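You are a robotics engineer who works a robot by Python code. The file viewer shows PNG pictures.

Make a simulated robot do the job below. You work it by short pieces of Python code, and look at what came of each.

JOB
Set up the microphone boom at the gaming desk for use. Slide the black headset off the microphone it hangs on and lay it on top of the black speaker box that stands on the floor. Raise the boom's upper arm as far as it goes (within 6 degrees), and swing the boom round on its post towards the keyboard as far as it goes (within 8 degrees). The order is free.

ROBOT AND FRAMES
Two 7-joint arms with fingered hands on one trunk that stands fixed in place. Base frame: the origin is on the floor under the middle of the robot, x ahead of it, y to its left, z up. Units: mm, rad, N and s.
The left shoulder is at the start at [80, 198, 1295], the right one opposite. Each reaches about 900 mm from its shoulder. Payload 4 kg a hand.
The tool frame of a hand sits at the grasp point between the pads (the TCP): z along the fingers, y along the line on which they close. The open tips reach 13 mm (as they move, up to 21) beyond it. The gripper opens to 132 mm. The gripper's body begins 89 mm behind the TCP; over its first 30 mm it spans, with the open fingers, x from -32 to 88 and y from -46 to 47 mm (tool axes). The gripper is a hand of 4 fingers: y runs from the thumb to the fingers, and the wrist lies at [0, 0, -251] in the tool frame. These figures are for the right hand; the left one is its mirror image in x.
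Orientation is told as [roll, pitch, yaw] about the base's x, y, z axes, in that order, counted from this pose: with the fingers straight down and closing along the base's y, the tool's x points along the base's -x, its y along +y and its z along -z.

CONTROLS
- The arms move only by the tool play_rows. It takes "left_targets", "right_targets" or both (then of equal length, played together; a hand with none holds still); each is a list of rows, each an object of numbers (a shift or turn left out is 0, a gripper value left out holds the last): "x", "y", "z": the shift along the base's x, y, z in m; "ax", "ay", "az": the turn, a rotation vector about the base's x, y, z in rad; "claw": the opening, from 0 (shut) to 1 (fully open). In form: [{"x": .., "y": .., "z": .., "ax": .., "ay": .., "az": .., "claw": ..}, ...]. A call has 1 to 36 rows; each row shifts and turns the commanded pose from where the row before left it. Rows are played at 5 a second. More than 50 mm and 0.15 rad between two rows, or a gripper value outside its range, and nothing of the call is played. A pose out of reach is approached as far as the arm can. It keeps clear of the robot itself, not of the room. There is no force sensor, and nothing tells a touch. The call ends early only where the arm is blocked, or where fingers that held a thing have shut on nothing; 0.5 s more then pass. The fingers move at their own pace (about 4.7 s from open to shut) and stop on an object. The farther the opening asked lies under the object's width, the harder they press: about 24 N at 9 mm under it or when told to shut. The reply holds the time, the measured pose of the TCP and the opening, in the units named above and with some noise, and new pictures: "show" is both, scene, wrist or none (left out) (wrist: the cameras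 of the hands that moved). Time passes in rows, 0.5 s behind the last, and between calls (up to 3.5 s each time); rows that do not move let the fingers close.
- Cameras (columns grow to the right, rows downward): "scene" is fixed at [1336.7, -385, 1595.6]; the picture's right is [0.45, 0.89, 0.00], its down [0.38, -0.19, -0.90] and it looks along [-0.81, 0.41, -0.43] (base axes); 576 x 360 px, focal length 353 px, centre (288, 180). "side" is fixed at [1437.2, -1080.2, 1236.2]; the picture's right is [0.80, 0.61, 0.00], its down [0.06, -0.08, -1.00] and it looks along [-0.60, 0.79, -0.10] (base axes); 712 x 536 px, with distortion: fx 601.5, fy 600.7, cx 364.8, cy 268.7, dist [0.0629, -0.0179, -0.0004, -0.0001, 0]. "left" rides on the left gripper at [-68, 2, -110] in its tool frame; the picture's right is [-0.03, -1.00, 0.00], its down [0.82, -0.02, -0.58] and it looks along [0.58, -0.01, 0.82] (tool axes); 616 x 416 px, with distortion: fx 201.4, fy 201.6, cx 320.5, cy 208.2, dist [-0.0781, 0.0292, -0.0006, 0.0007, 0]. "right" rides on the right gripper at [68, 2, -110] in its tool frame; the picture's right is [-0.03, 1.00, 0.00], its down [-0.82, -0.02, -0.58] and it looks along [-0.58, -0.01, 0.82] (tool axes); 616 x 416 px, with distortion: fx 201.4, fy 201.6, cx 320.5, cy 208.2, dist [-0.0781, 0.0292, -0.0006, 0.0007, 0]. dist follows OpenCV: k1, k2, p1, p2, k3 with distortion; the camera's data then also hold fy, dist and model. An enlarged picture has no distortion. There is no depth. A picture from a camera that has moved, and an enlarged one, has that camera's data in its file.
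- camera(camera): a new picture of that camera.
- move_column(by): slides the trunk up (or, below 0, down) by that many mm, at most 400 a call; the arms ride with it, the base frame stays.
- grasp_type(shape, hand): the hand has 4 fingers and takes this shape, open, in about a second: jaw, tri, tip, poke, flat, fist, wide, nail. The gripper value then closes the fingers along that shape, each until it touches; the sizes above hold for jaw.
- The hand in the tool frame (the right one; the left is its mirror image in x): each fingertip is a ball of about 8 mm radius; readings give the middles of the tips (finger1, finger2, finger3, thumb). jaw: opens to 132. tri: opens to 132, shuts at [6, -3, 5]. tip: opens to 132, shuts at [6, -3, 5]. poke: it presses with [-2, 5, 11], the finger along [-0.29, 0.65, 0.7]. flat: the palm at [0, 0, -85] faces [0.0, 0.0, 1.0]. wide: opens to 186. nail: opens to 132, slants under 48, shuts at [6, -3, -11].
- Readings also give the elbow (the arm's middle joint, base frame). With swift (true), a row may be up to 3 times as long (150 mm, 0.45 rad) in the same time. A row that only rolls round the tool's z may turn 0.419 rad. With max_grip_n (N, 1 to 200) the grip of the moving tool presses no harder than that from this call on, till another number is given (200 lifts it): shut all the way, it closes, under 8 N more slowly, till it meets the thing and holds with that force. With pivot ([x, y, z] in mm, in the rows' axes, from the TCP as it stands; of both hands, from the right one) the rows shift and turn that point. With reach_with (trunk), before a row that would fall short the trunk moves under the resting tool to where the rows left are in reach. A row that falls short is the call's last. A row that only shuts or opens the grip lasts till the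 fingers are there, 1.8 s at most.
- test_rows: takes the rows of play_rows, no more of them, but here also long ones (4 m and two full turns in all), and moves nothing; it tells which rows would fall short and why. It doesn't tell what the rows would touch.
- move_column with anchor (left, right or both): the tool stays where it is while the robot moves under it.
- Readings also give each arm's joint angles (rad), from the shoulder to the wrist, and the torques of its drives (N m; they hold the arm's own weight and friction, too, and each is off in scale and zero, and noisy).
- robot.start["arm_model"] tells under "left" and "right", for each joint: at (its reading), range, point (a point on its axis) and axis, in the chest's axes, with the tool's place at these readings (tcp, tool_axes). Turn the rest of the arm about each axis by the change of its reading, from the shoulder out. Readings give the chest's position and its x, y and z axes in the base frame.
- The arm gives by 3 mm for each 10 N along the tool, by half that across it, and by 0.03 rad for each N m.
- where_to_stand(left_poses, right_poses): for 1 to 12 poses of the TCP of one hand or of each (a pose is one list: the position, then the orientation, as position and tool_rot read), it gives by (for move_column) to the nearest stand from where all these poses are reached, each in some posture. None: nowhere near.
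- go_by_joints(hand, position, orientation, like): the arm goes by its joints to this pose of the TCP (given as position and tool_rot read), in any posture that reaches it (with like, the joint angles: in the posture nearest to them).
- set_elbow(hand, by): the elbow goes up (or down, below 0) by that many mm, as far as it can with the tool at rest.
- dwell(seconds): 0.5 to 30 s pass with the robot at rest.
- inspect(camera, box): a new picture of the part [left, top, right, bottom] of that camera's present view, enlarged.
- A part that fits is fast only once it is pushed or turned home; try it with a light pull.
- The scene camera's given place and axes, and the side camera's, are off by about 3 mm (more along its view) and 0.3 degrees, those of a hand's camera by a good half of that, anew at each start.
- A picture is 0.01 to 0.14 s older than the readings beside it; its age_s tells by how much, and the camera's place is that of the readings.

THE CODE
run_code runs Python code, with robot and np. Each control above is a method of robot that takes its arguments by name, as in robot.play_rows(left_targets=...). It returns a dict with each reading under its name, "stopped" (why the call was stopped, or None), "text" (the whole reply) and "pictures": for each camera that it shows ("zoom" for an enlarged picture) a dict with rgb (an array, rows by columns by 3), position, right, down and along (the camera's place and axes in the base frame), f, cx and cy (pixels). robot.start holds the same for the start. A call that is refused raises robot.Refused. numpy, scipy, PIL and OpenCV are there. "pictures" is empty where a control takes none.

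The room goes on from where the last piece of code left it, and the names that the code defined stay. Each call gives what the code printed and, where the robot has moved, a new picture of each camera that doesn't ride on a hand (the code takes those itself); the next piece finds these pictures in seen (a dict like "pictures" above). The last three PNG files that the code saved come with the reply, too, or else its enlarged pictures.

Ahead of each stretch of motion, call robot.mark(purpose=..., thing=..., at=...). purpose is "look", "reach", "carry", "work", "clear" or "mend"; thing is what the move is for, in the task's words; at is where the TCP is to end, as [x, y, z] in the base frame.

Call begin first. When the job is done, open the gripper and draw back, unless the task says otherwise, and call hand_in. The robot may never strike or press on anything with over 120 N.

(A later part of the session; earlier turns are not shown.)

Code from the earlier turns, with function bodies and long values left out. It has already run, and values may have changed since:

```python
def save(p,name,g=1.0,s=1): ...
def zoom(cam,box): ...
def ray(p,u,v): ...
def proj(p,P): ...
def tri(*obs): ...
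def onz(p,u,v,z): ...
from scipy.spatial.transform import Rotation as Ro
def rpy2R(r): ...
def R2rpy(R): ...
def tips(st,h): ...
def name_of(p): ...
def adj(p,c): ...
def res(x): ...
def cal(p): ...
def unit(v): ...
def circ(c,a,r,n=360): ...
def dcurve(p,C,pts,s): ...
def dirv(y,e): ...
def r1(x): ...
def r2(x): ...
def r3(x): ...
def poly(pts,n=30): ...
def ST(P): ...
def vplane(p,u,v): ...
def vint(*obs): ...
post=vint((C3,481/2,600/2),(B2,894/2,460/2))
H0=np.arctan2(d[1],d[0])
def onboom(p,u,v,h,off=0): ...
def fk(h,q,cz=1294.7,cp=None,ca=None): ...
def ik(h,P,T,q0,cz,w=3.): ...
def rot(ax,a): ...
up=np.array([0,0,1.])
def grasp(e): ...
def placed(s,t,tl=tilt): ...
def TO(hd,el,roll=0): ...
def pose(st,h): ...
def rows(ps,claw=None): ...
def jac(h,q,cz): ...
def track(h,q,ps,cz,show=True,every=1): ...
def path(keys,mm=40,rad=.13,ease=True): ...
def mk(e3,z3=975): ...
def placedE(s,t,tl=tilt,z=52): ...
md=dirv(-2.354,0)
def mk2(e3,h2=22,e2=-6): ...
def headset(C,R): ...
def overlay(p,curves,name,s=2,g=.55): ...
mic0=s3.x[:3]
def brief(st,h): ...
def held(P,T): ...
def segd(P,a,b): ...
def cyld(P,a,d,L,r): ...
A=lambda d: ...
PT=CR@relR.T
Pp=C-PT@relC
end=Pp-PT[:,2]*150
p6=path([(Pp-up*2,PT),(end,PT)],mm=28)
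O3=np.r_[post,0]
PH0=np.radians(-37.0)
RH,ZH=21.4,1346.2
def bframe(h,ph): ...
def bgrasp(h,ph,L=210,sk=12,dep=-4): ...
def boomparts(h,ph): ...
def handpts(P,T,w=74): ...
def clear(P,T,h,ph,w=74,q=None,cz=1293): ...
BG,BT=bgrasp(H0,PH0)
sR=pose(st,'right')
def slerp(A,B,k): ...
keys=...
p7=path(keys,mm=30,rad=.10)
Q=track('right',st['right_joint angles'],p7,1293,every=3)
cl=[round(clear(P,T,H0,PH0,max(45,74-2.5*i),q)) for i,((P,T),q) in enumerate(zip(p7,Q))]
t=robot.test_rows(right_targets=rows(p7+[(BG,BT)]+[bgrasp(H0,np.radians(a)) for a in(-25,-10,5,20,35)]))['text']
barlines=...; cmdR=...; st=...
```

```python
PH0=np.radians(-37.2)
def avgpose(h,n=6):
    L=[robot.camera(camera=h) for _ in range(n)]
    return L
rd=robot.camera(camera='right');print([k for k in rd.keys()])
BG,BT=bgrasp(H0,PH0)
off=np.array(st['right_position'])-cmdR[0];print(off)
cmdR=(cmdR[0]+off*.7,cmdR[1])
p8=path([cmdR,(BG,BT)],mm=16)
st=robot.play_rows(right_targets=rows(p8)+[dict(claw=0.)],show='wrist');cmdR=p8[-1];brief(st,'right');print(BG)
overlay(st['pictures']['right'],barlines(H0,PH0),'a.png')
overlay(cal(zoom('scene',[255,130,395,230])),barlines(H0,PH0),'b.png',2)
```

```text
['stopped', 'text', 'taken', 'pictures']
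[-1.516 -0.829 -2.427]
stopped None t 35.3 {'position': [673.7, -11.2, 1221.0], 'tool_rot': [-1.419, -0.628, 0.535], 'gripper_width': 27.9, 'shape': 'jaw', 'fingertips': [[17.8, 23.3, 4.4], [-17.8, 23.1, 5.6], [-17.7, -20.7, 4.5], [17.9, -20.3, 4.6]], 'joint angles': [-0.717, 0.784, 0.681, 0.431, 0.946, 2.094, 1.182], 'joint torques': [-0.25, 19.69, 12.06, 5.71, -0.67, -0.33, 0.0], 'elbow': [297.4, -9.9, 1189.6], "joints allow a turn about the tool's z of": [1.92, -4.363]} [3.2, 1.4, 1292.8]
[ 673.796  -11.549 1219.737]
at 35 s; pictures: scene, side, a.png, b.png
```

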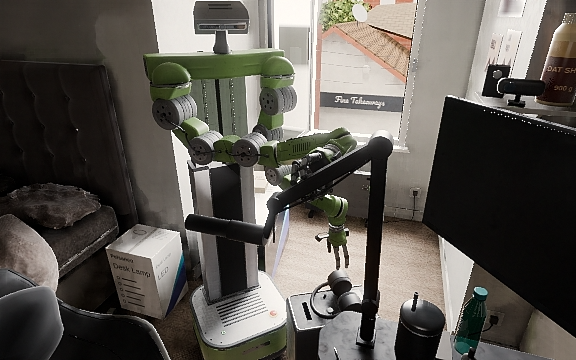

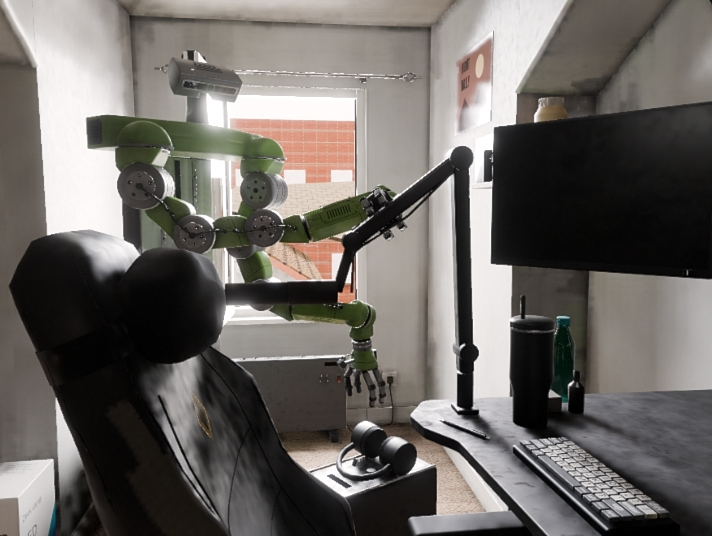

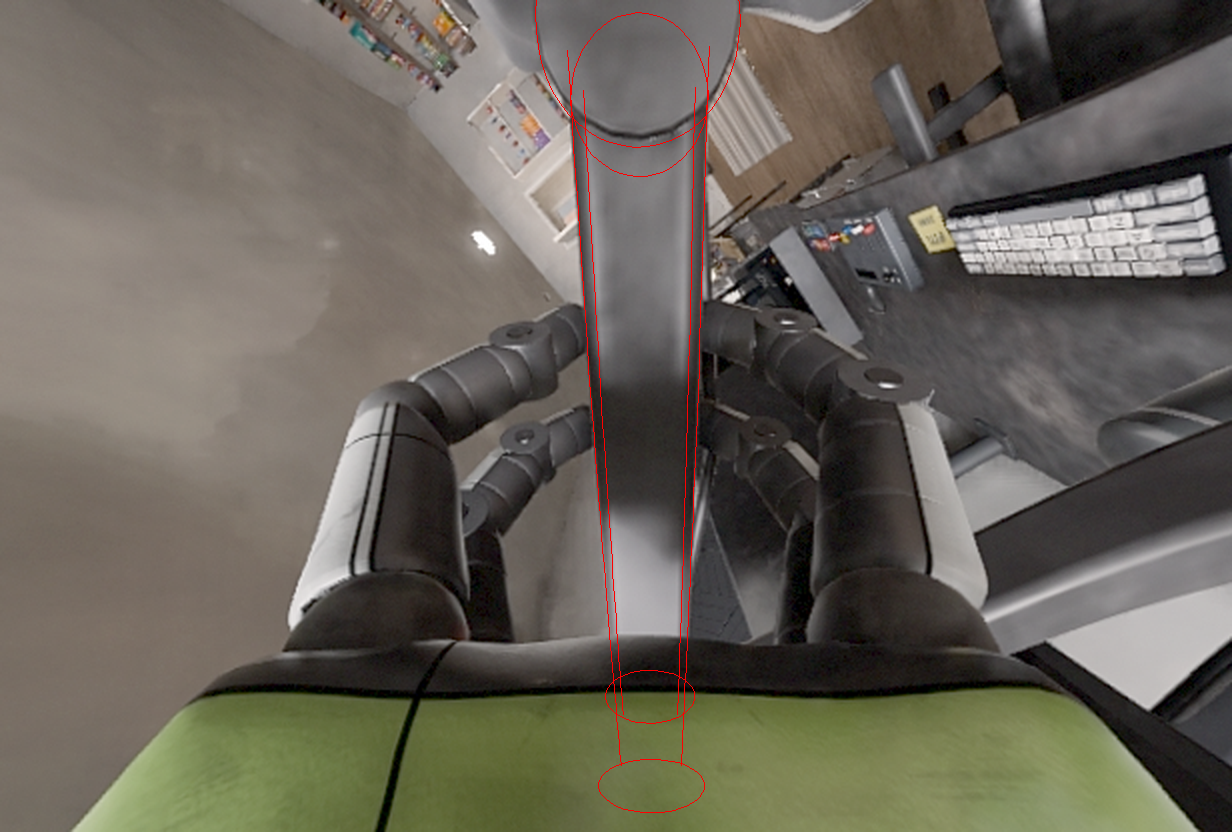

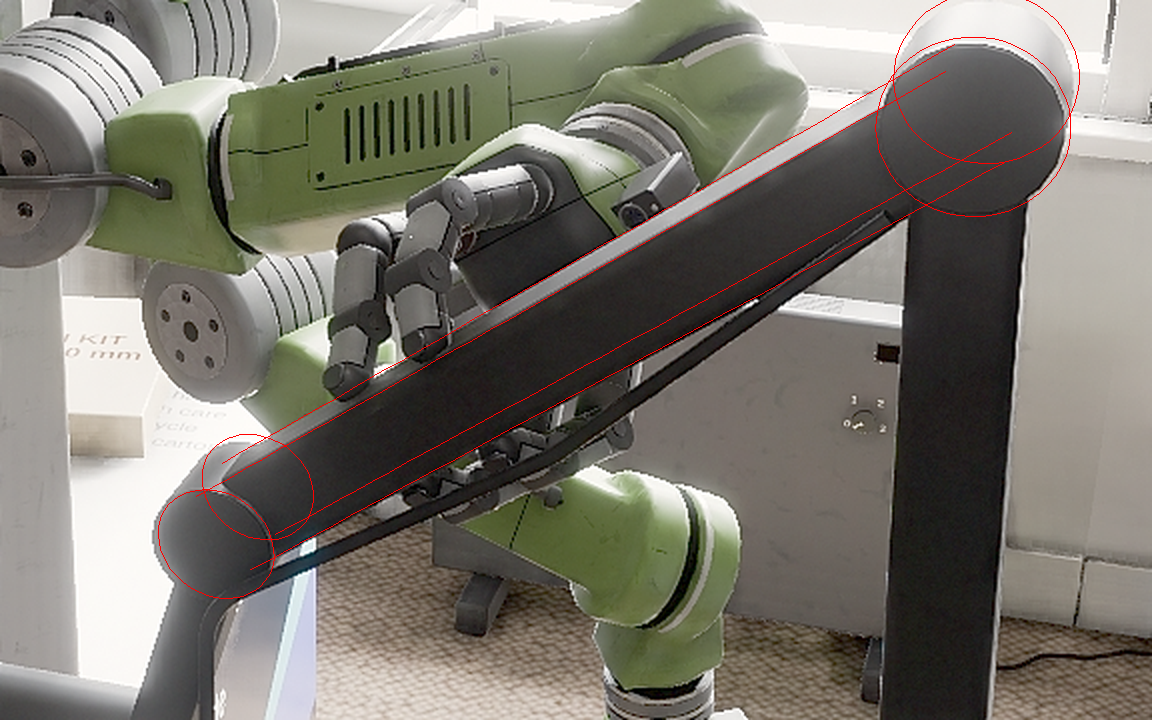

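```python
def miclines(h,ph):
    a,b,_=boomparts(h,ph)[3];d=unit(b-a);return [circ(a,d,27,50),circ(a+d*105,d,27,50),circ(a+d*234.6,d,23.4,50)]
curH,curP=H0,PH0
def report(st,h,ph):
    P,T=pose(st,'right');Pc,Tc=bgrasp(h,ph);o,b,t,n=bframe(h,ph);d=P-Pc;ft=np.array(st['right_fingertips'])
    print('h %.1f ph %.1f'%(np.degrees(h),np.degrees(ph)),'lag b,t,n',np.array([d@b,d@t,d@n]).round(1),'rot',Ro.from_matrix(Tc.T@T).as_rotvec().round(3),'tips',ft.mean(0).round(1),'w',st['right_gripper_width'],'tau',st['right_joint torques'],st['stopped'])
    return d@t,d@n,ft.mean(0)
def arc(h1,p1,n,**k):
    global curH,curP
    ps=[bgrasp(h,p) for h,p in zip(np.linspace(curH,h1,n+1),np.linspace(curP,p1,n+1))]
    s=robot.play_rows(right_targets=rows(ps),**k);curH,curP=h1,p1;return s
robot.mark(purpose='work',thing="boom's upper arm",at=[float(v) for v in bgrasp(H0,0)[0].round()])
st=arc(H0,PH0+np.radians(8),5,show='wrist');report(st,curH,curP)
overlay(st['pictures']['right'],barlines(curH,curP),'a.png')
overlay(cal(zoom('side',[200,110,500,320])),barlines(curH,curP)+miclines(curH,curP),'b.png',2)
```

```text
h -134.7 ph -29.2 lag b,t,n [ -2.8  -0.5 -15.9] rot [-0.026  0.003  0.014] tips [-0.2  6.5  4.3] w 28.3 tau [5.05, 27.53, 20.7, 11.77, -7.47, -2.29, -0.81] None
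at 37 s; pictures: scene, side, a.png, b.png
```

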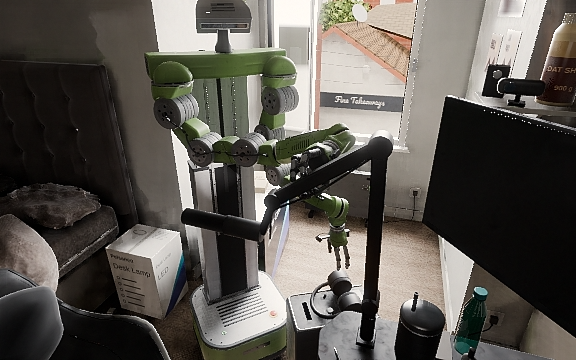

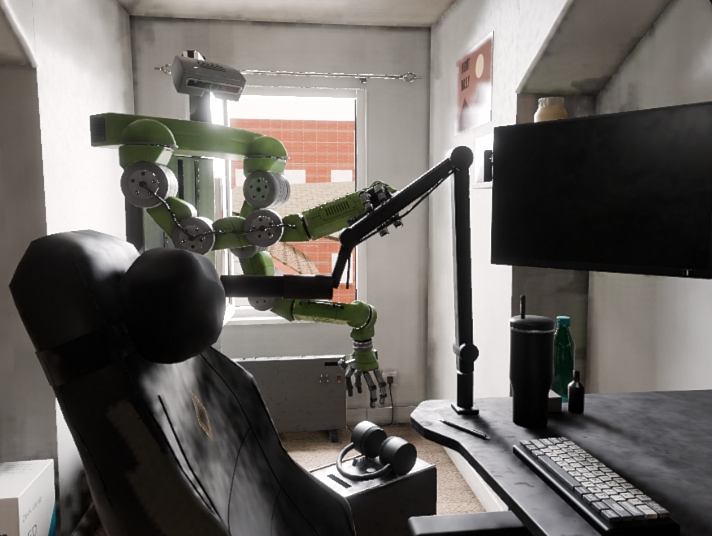

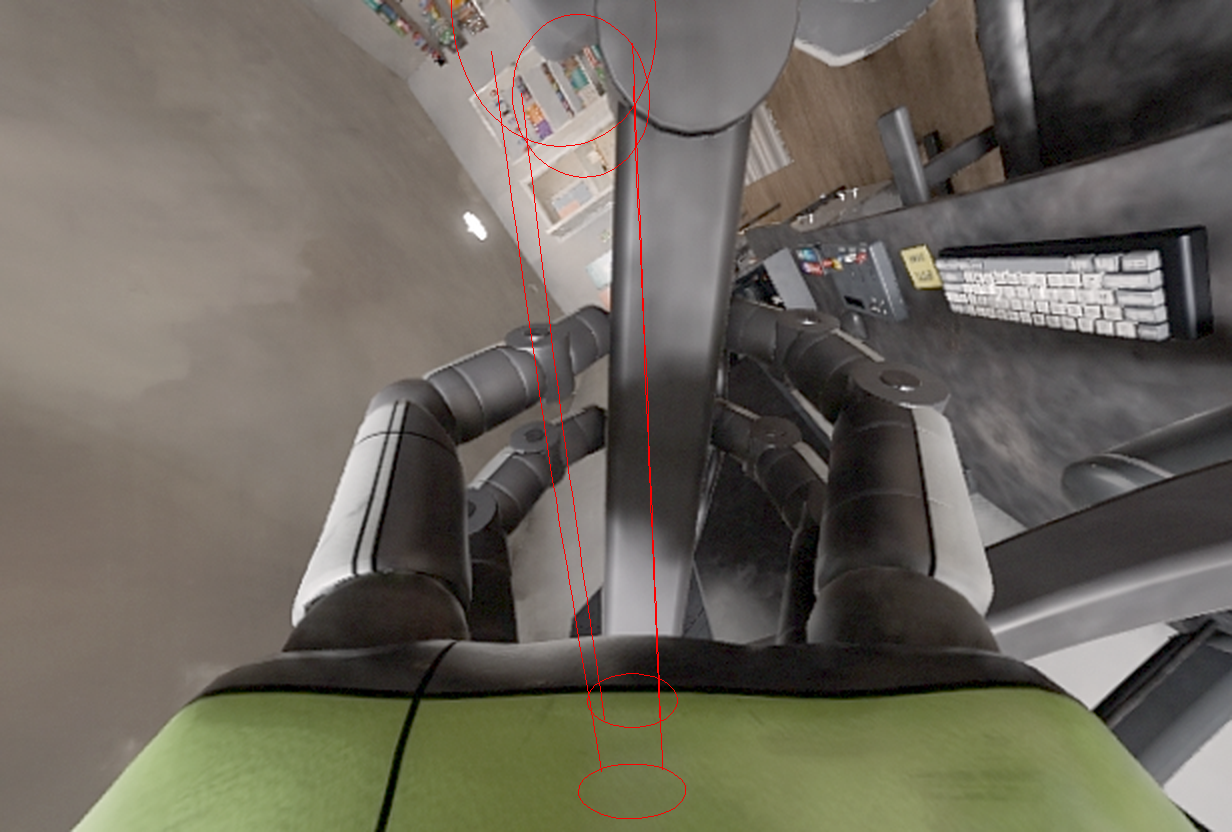

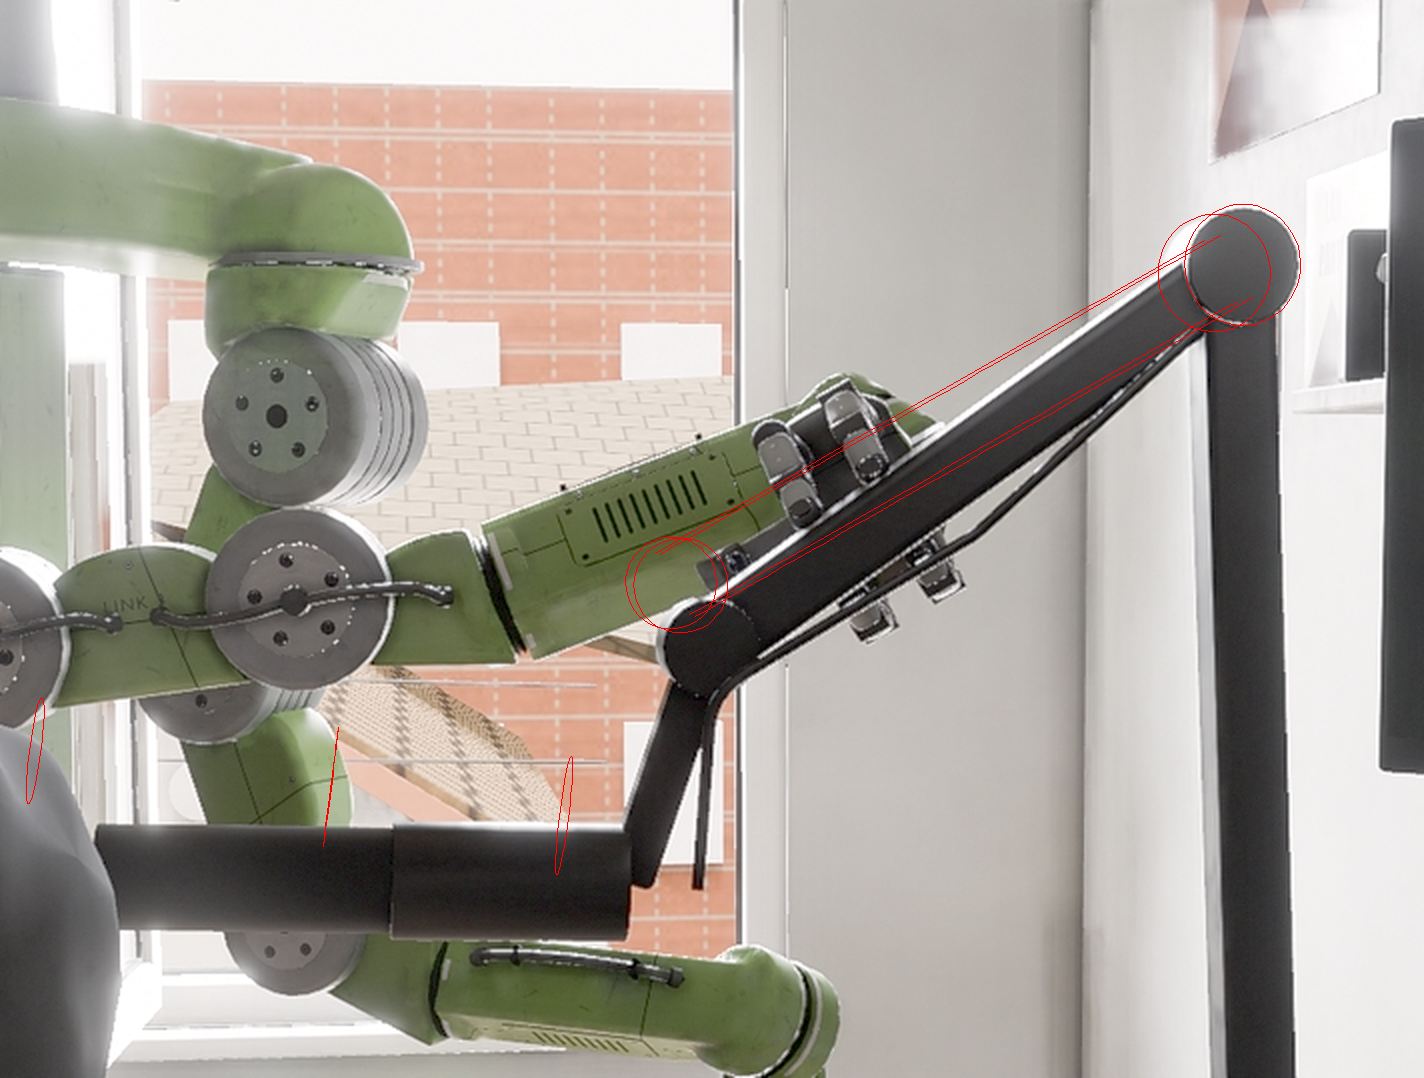

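```python
print(st['text'])
def geoJ(q,cz=1293):
    p,t,J=jac('right',np.array(q,float),cz);J=J.copy();J[:3]/=1000;J[3:]/=300;return J
def gravbasis(q):
    q=np.array(q,float);f=lambda q:(lambda r:np.r_[r[2][[2,3,4,5],2],r[0][2]])(fk('right',q))/1000
    return np.array([(f(q+1e-5*np.eye(7)[i])-f(q))/1e-5 for i in range(7)])
free=[([0.0,1.019,0.557,0.49,1.836,2.871,0.265],[0.36,21.03,10.9,5.87,0.18,0.54,0.0]),([0.0,1.028,0.552,0.487,1.836,2.871,0.265],[0.57,20.54,11.55,5.71,0.12,0.6,-0.02]),([-0.817,0.831,0.67,0.368,0.833,2.239,1.126],[0.17,20.07,11.17,6.16,-0.89,-0.29,-0.04]),([-0.717,0.784,0.681,0.431,0.946,2.094,1.182],[-0.25,19.69,12.06,5.71,-0.67,-0.33,0.0])]
from scipy.optimize import nnls
gw,rn=nnls(np.concatenate([gravbasis(q) for q,_ in free]),np.concatenate([t for _,t in free]));print(gw,rn)
def force(st):
    q=st['right_joint angles'];tau=np.array(st['right_joint torques'])-gravbasis(q)@gw;w=np.array([1,1,1,1.5,3,3,10.])
    Aa=np.r_[geoJ(q).T*w[:,None],np.c_[np.zeros((3,3)),np.eye(3)*1.5]]
    x=np.linalg.lstsq(Aa,np.r_[tau*w,0,0,0],rcond=None)[0];o,b,t,n=bframe(curH,curP);Bm=np.array([b,t,n]);return (Bm@x[:3]).round(1),(Bm@x[3:]).round(2)
print(force(st))
print(fk('right',st['right_joint angles'],cp=st['chest position'],ca=st['chest axes'])[0],fk('right',st['right_joint angles'],cp=[3.2,1.4,1292.8])[0],bgrasp(curH,curP)[0],fk('right',free[3][0],cp=[3.2,1.4,1292.8])[0],BG)
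```

```text
time: 36.8
left_position: [365.4, 332.5, 674.0]
left_tool_rot: [-0.042, 0.104, -1.838]
left_gripper_width: 88.4
left_shape: jaw
left_fingertips: [[-18.2, 54.0, 4.8], [17.8, 53.9, 5.1], [17.6, -53.4, 4.7], [-17.2, -54.7, 5.0]]
left_joint angles: [0.353, -0.38, 0.52, 1.384, 0.452, -1.796, -0.051]
left_joint torques: [-0.16, 6.5, 10.91, 7.52, 0.07, 0.11, 0.03]
left_elbow: [79.2, 195.4, 978.1]
right_position: [669.4, -15.3, 1231.7]
right_tool_rot: [-1.427, -0.511, 0.546]
right_gripper_width: 28.3
right_shape: jaw
right_fingertips: [[18.0, 30.5, 6.0], [-18.1, 26.0, 4.7], [-18.2, -17.2, 3.7], [17.7, -13.4, 2.7]]
right_joint angles: [-0.719, 0.709, 0.792, 0.436, 0.925, 2.114, 1.016]
right_joint torques: [5.05, 27.53, 20.7, 11.77, -7.47, -2.29, -0.81]
right_elbow: [291.2, -13.5, 1191.8]
right joints allow a turn about the tool's z of: [2.094, -4.014]
trunk travel left (down, up): [-705.0, 135.0]
chest position: [11.7, 6.0, 1295.7]
chest axes: [[1.0, 0.0004, -0.0087], [-0.0004, 1.0, -0.0041], [0.0087, 0.0041, 1.0]]
[34.25  12.81   0.    17.495  2.635] 1.521355669334039
(array([11.7, -3.5, 29.2]), array([ 0.02, -0.81,  0.08]))
[ 664.906  -14.628 1234.5  ] [ 656.654  -19.262 1234.522] [ 662.548  -22.898 1244.155] [ 668.808  -10.436 1224.492] [ 673.796  -11.549 1219.737]
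at 37 s; pictures: none, as the robot has not moved
```

```python
def est(st):
    m=tips(st,'right').mean(0)-O3;h=np.arctan2(m[1],m[0]);return np.degrees([h,np.arctan2(m[2]-ZH,np.hypot(m[0],m[1])-RH)]).round(1),round(np.hypot(m[2]-ZH,np.hypot(m[0],m[1])-RH),1)
last=est(st)[0][1];print(est(st))
for i in range(4):
    st=arc(H0,curP+np.radians(6),3);report(st,curH,curP);F=force(st);e=est(st);print('   F',F,'est',e,st['right_fingertips'])
    prog=e[0][1]-last;last=e[0][1]
    if st['stopped'] or F[0][2]>45 or prog<3.8: break
overlay(robot.camera(camera='right')['pictures']['right'],[],'a.png')
overlay(cal(zoom('side',[170,90,500,320])),barlines(curH,np.radians(last))+miclines(curH,np.radians(last)),'b.png',2)
```

```text
(array([-134.8,  -35.4]), np.float64(208.2))
h -134.7 ph -23.2 lag b,t,n [ -3.2  -0.1 -13.6] rot [-0.029  0.001  0.01 ] tips [-0.2  6.8  4.4] w 28.3 tau [5.15, 29.8, 21.29, 11.81, -7.94, -3.8, -0.81] None
   F (array([ 7.8, -0.4, 27.8]), array([ 0.25, -0.87, -0.09])) est (array([-134.7,  -28.9]), np.float64(207.6)) [[18.0, 30.5, 6.0], [-17.6, 27.5, 5.2], [-18.2, -17.2, 3.7], [17.2, -13.4, 2.7]]
h -134.7 ph -17.2 lag b,t,n [ -3.   -0.7 -14.7] rot [-0.031  0.002  0.01 ] tips [-0.1  7.4  4.2] w 28.3 tau [3.08, 31.39, 22.33, 12.75, -8.39, -5.02, -0.8] None
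   F (array([ 6.1, -2.3, 29. ]), array([ 0.27, -0.86, -0.07])) est (array([-134.9,  -23.3]), np.float64(208.1)) [[18.3, 31.8, 5.3], [-17.6, 27.5, 5.2], [-18.1, -16.4, 3.6], [17.2, -13.4, 2.7]]
h -134.7 ph -11.2 lag b,t,n [ -2.7   0.  -12.8] rot [-0.032  0.002  0.007] tips [0.1 8.2 4.6] w 28.3 tau [2.53, 34.25, 23.62, 13.37, -8.71, -7.07, -0.33] None
   F (array([-1.5,  2. , 31. ]), array([ 0.62, -0.47, -0.12])) est (array([-134.7,  -17. ]), np.float64(208.5)) [[18.3, 32.3, 6.9], [-19.1, 27.8, 6.1], [-17.8, -14.7, 3.2], [19.2, -12.5, 2.0]]
h -134.7 ph -5.2 lag b,t,n [-3.7  0.1 -6.6] rot [-0.024  0.001 -0.004] tips [0.3 8.5 4.6] w 28.0 tau [2.14, 36.19, 24.23, 13.14, -8.57, -7.4, -0.18] None
   F (array([-1.3,  2.4, 32.9]), array([ 0.36, -0.27, -0.35])) est (array([-134.6,   -9.4]), np.float64(207.3)) [[18.3, 32.3, 6.9], [-18.2, 28.6, 6.0], [-18.1, -14.3, 3.4], [19.2, -12.5, 2.0]]
at 41 s; pictures: scene, side, a.png, b.png
```

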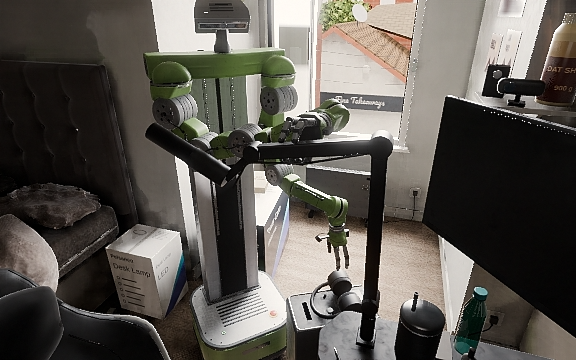

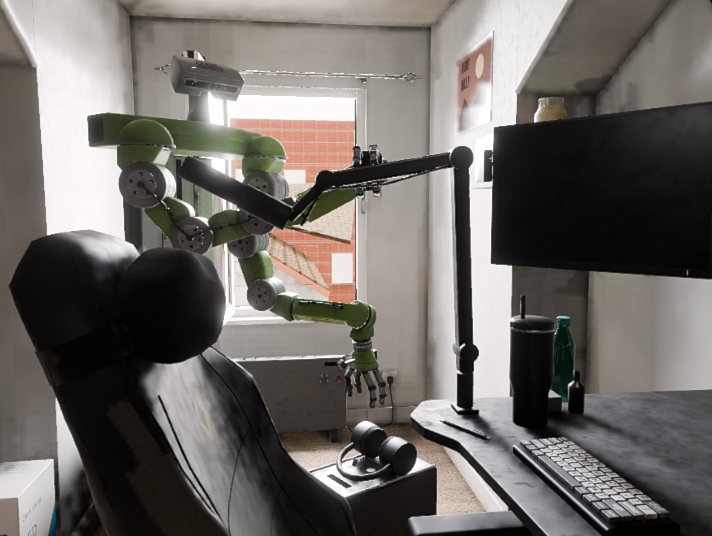

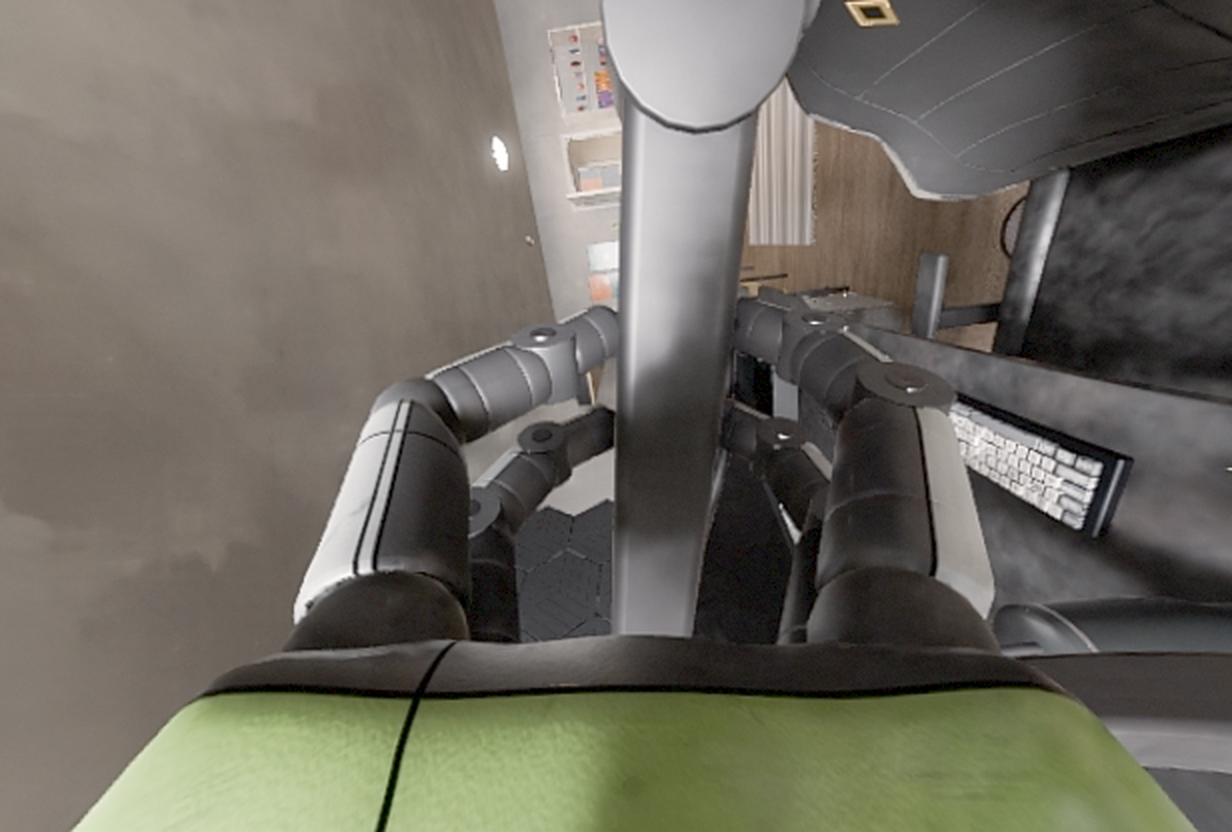

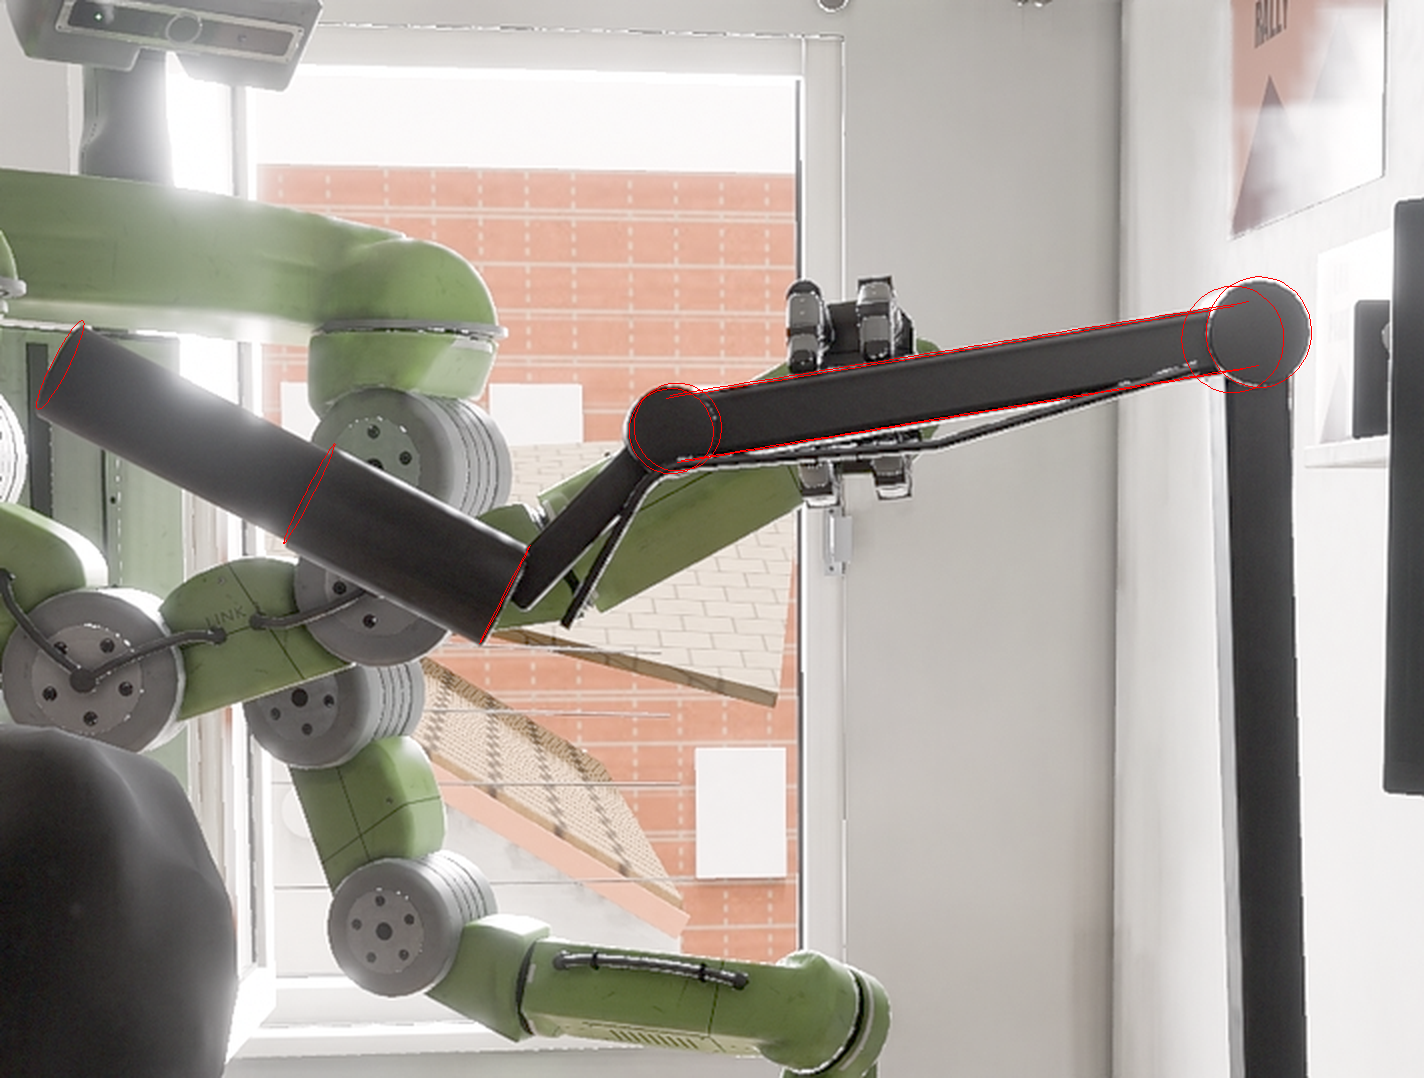

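```python
robot.mark(purpose='work',thing="boom's upper arm",at=[float(v) for v in bgrasp(H0,np.radians(10))[0].round()])
for i in range(6):
    st=arc(H0,curP+np.radians(5),3);report(st,curH,curP);F=force(st);e=est(st);print('   F',F,'est',e,st['right_fingertips'])
    prog=e[0][1]-last;last=e[0][1]
    if st['stopped'] or F[0][2]>41 or prog<3.3: break
overlay(robot.camera(camera='right')['pictures']['right'],[],'a.png')
overlay(cal(zoom('side',[170,10,500,240])),barlines(curH,np.radians(last))+miclines(curH,np.radians(last)),'b.png',2)
```

```text
h -134.7 ph -0.2 lag b,t,n [-1.9  0.7 -2.5] rot [-0.03   0.001  0.001] tips [0.1 9.6 4.8] w 28.3 tau [0.27, 36.84, 24.04, 13.73, -8.5, -8.01, -0.05] None
   F (array([-1.4,  0.6, 34.6]), array([ 0.39, -0.15, -0.28])) est (array([-134.4,   -3.6]), np.float64(208.7)) [[18.3, 32.3, 6.9], [-18.1, 30.1, 7.1], [-18.0, -12.4, 2.9], [18.2, -11.5, 2.5]]
h -134.7 ph 4.8 lag b,t,n [-2.3  0.9 -1.7] rot [-0.027  0.001  0.002] tips [0.1 9.6 4.8] w 28.3 tau [0.5, 35.19, 23.2, 13.56, -7.92, -8.0, -0.02] None
   F (array([ 0.4,  2.2, 32.9]), array([ 0.52, -0.14, -0.12])) est (array([-134.4,    1.6]), np.float64(208.2)) [[18.3, 32.3, 6.9], [-18.1, 30.1, 7.1], [-18.0, -12.4, 2.9], [18.2, -11.5, 2.5]]
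h -134.7 ph 9.8 lag b,t,n [-3.7  3.3 -9.4] rot [-0.04  -0.006  0.007] tips [ 0.4 15.1  3.8] w 29.3 tau [-0.69, 43.48, 28.15, 16.66, -11.26, -11.81, -0.32] None
   F (array([ 2.4,  1.5, 49.1]), array([ 0.66, -0.48, -0.37])) est (array([-134.1,    3. ]), np.float64(207.8)) [[17.7, 39.1, 6.8], [-17.4, 35.3, 6.0], [-18.2, -9.1, 2.6], [19.3, -5.1, -0.4]]
at 44 s; pictures: scene, side, a.png, b.png
```

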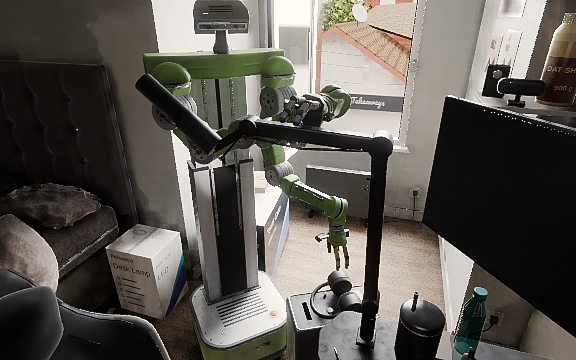

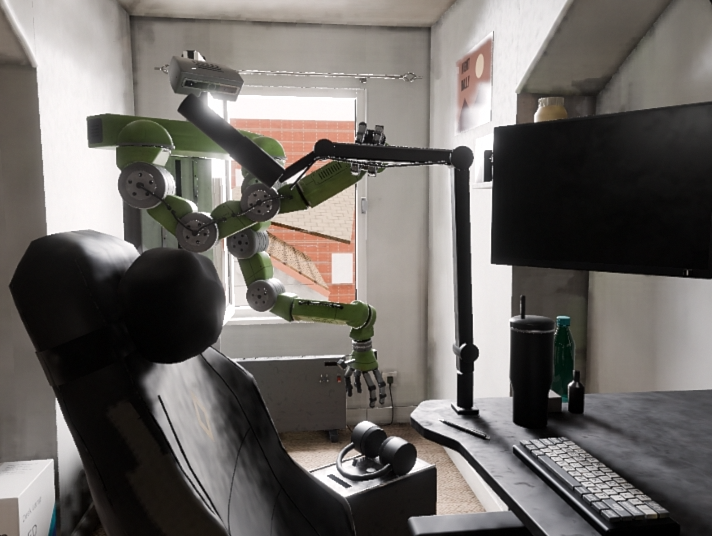

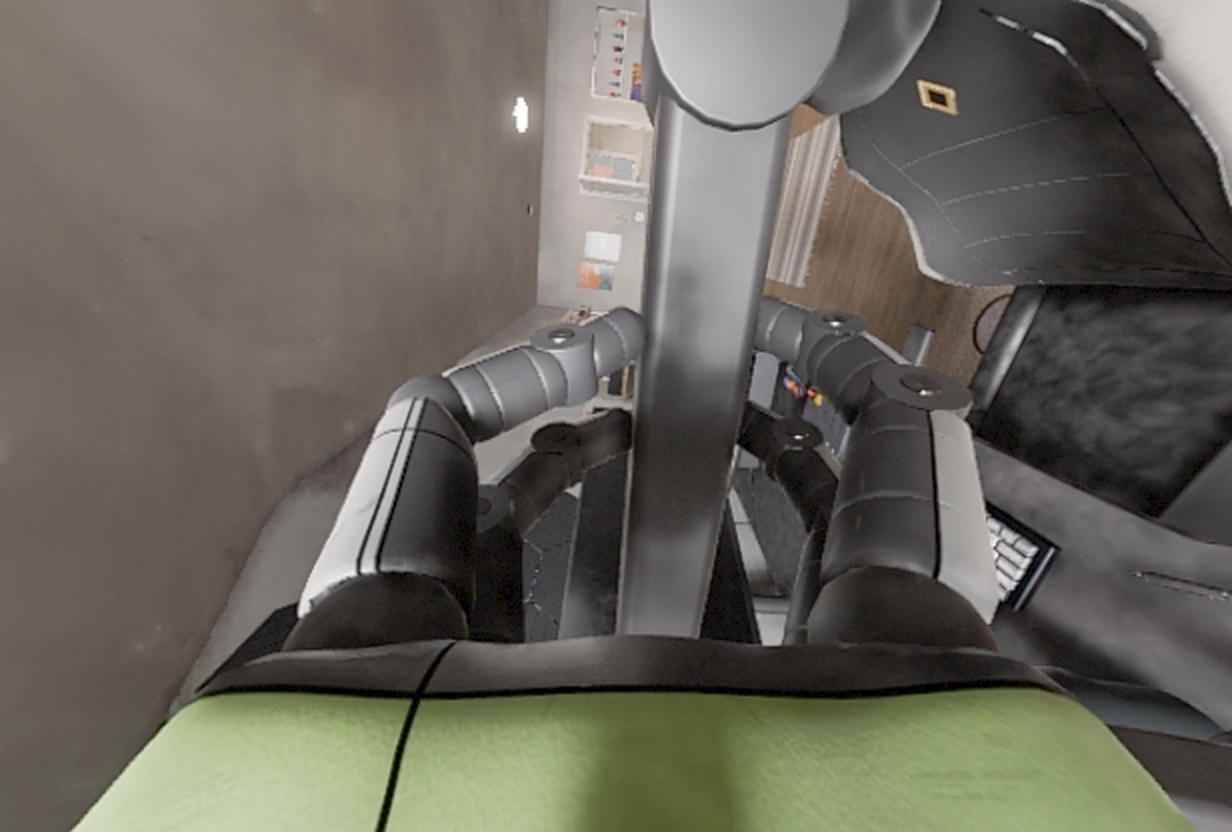

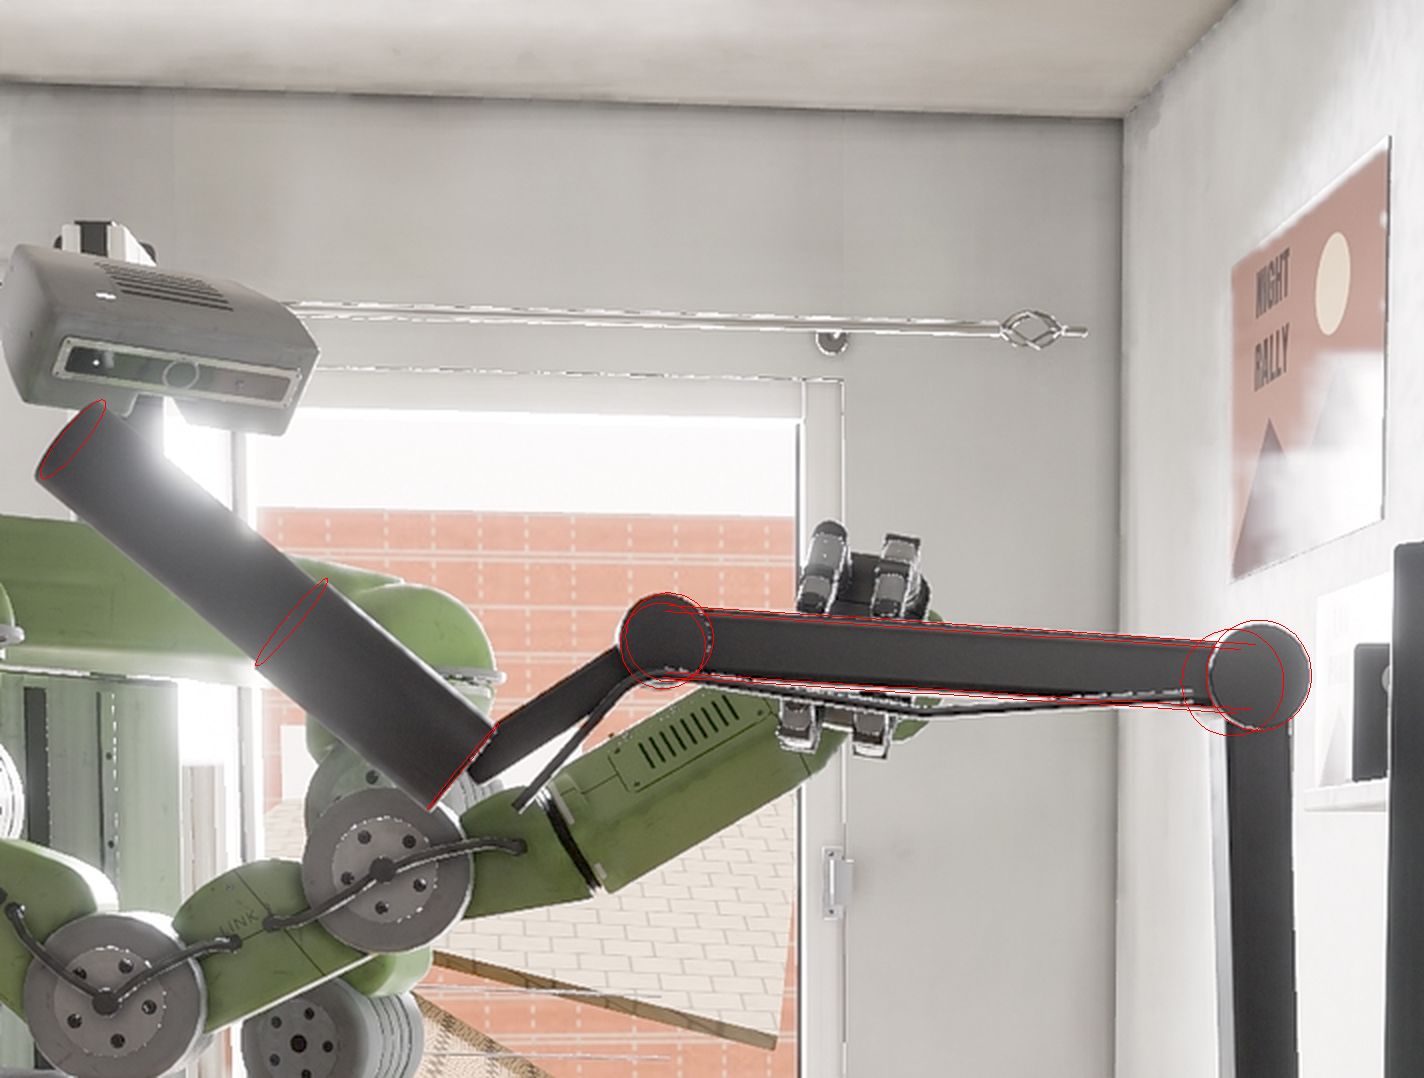

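```python
PT_=np.radians(3.6)
robot.mark(purpose='work',thing="boom, swung round on its post",at=[float(v) for v in bgrasp(H0+np.radians(50),PT_)[0].round()])
seq=[(0,9.8),(0.3,7.2),(0.8,4.8),(2,3.6),(4,3.6),(6,3.6),(8,3.6),(10,3.6)]
ps=[bgrasp(H0+np.radians(a),np.radians(b)) for a,b in seq];ps[0]=bgrasp(curH,curP)
st=robot.play_rows(right_targets=rows(ps),show='wrist');curH,curP=H0+np.radians(10),PT_
report(st,curH,curP);print(force(st),est(st),st['right_fingertips'])
eh,ep=np.radians(est(st)[0])
overlay(st['pictures']['right'],barlines(eh,ep),'a.png')
overlay(cal(zoom('scene',[100,50,400,230])),barlines(eh,ep)+miclines(eh,ep),'b.png',2.5)
```

```text
h -124.7 ph 3.6 lag b,t,n [-2.2  0.6  6.2] rot [-0.003  0.001 -0.008] tips [ 0.1 10.4  4.1] w 28.4 tau [2.28, 26.05, 18.48, 11.03, -4.28, -3.11, 0.32] None
(array([ 5.4,  0.9, 14.9]), array([ 0.12,  0.29, -0.05])) (array([-124.6,    2.4]), np.float64(208.0)) [[18.5, 32.1, 5.9], [-17.9, 31.0, 6.2], [-18.0, -11.1, 2.0], [17.7, -10.3, 2.1]]
at 46 s; pictures: scene, side, a.png, b.png
```

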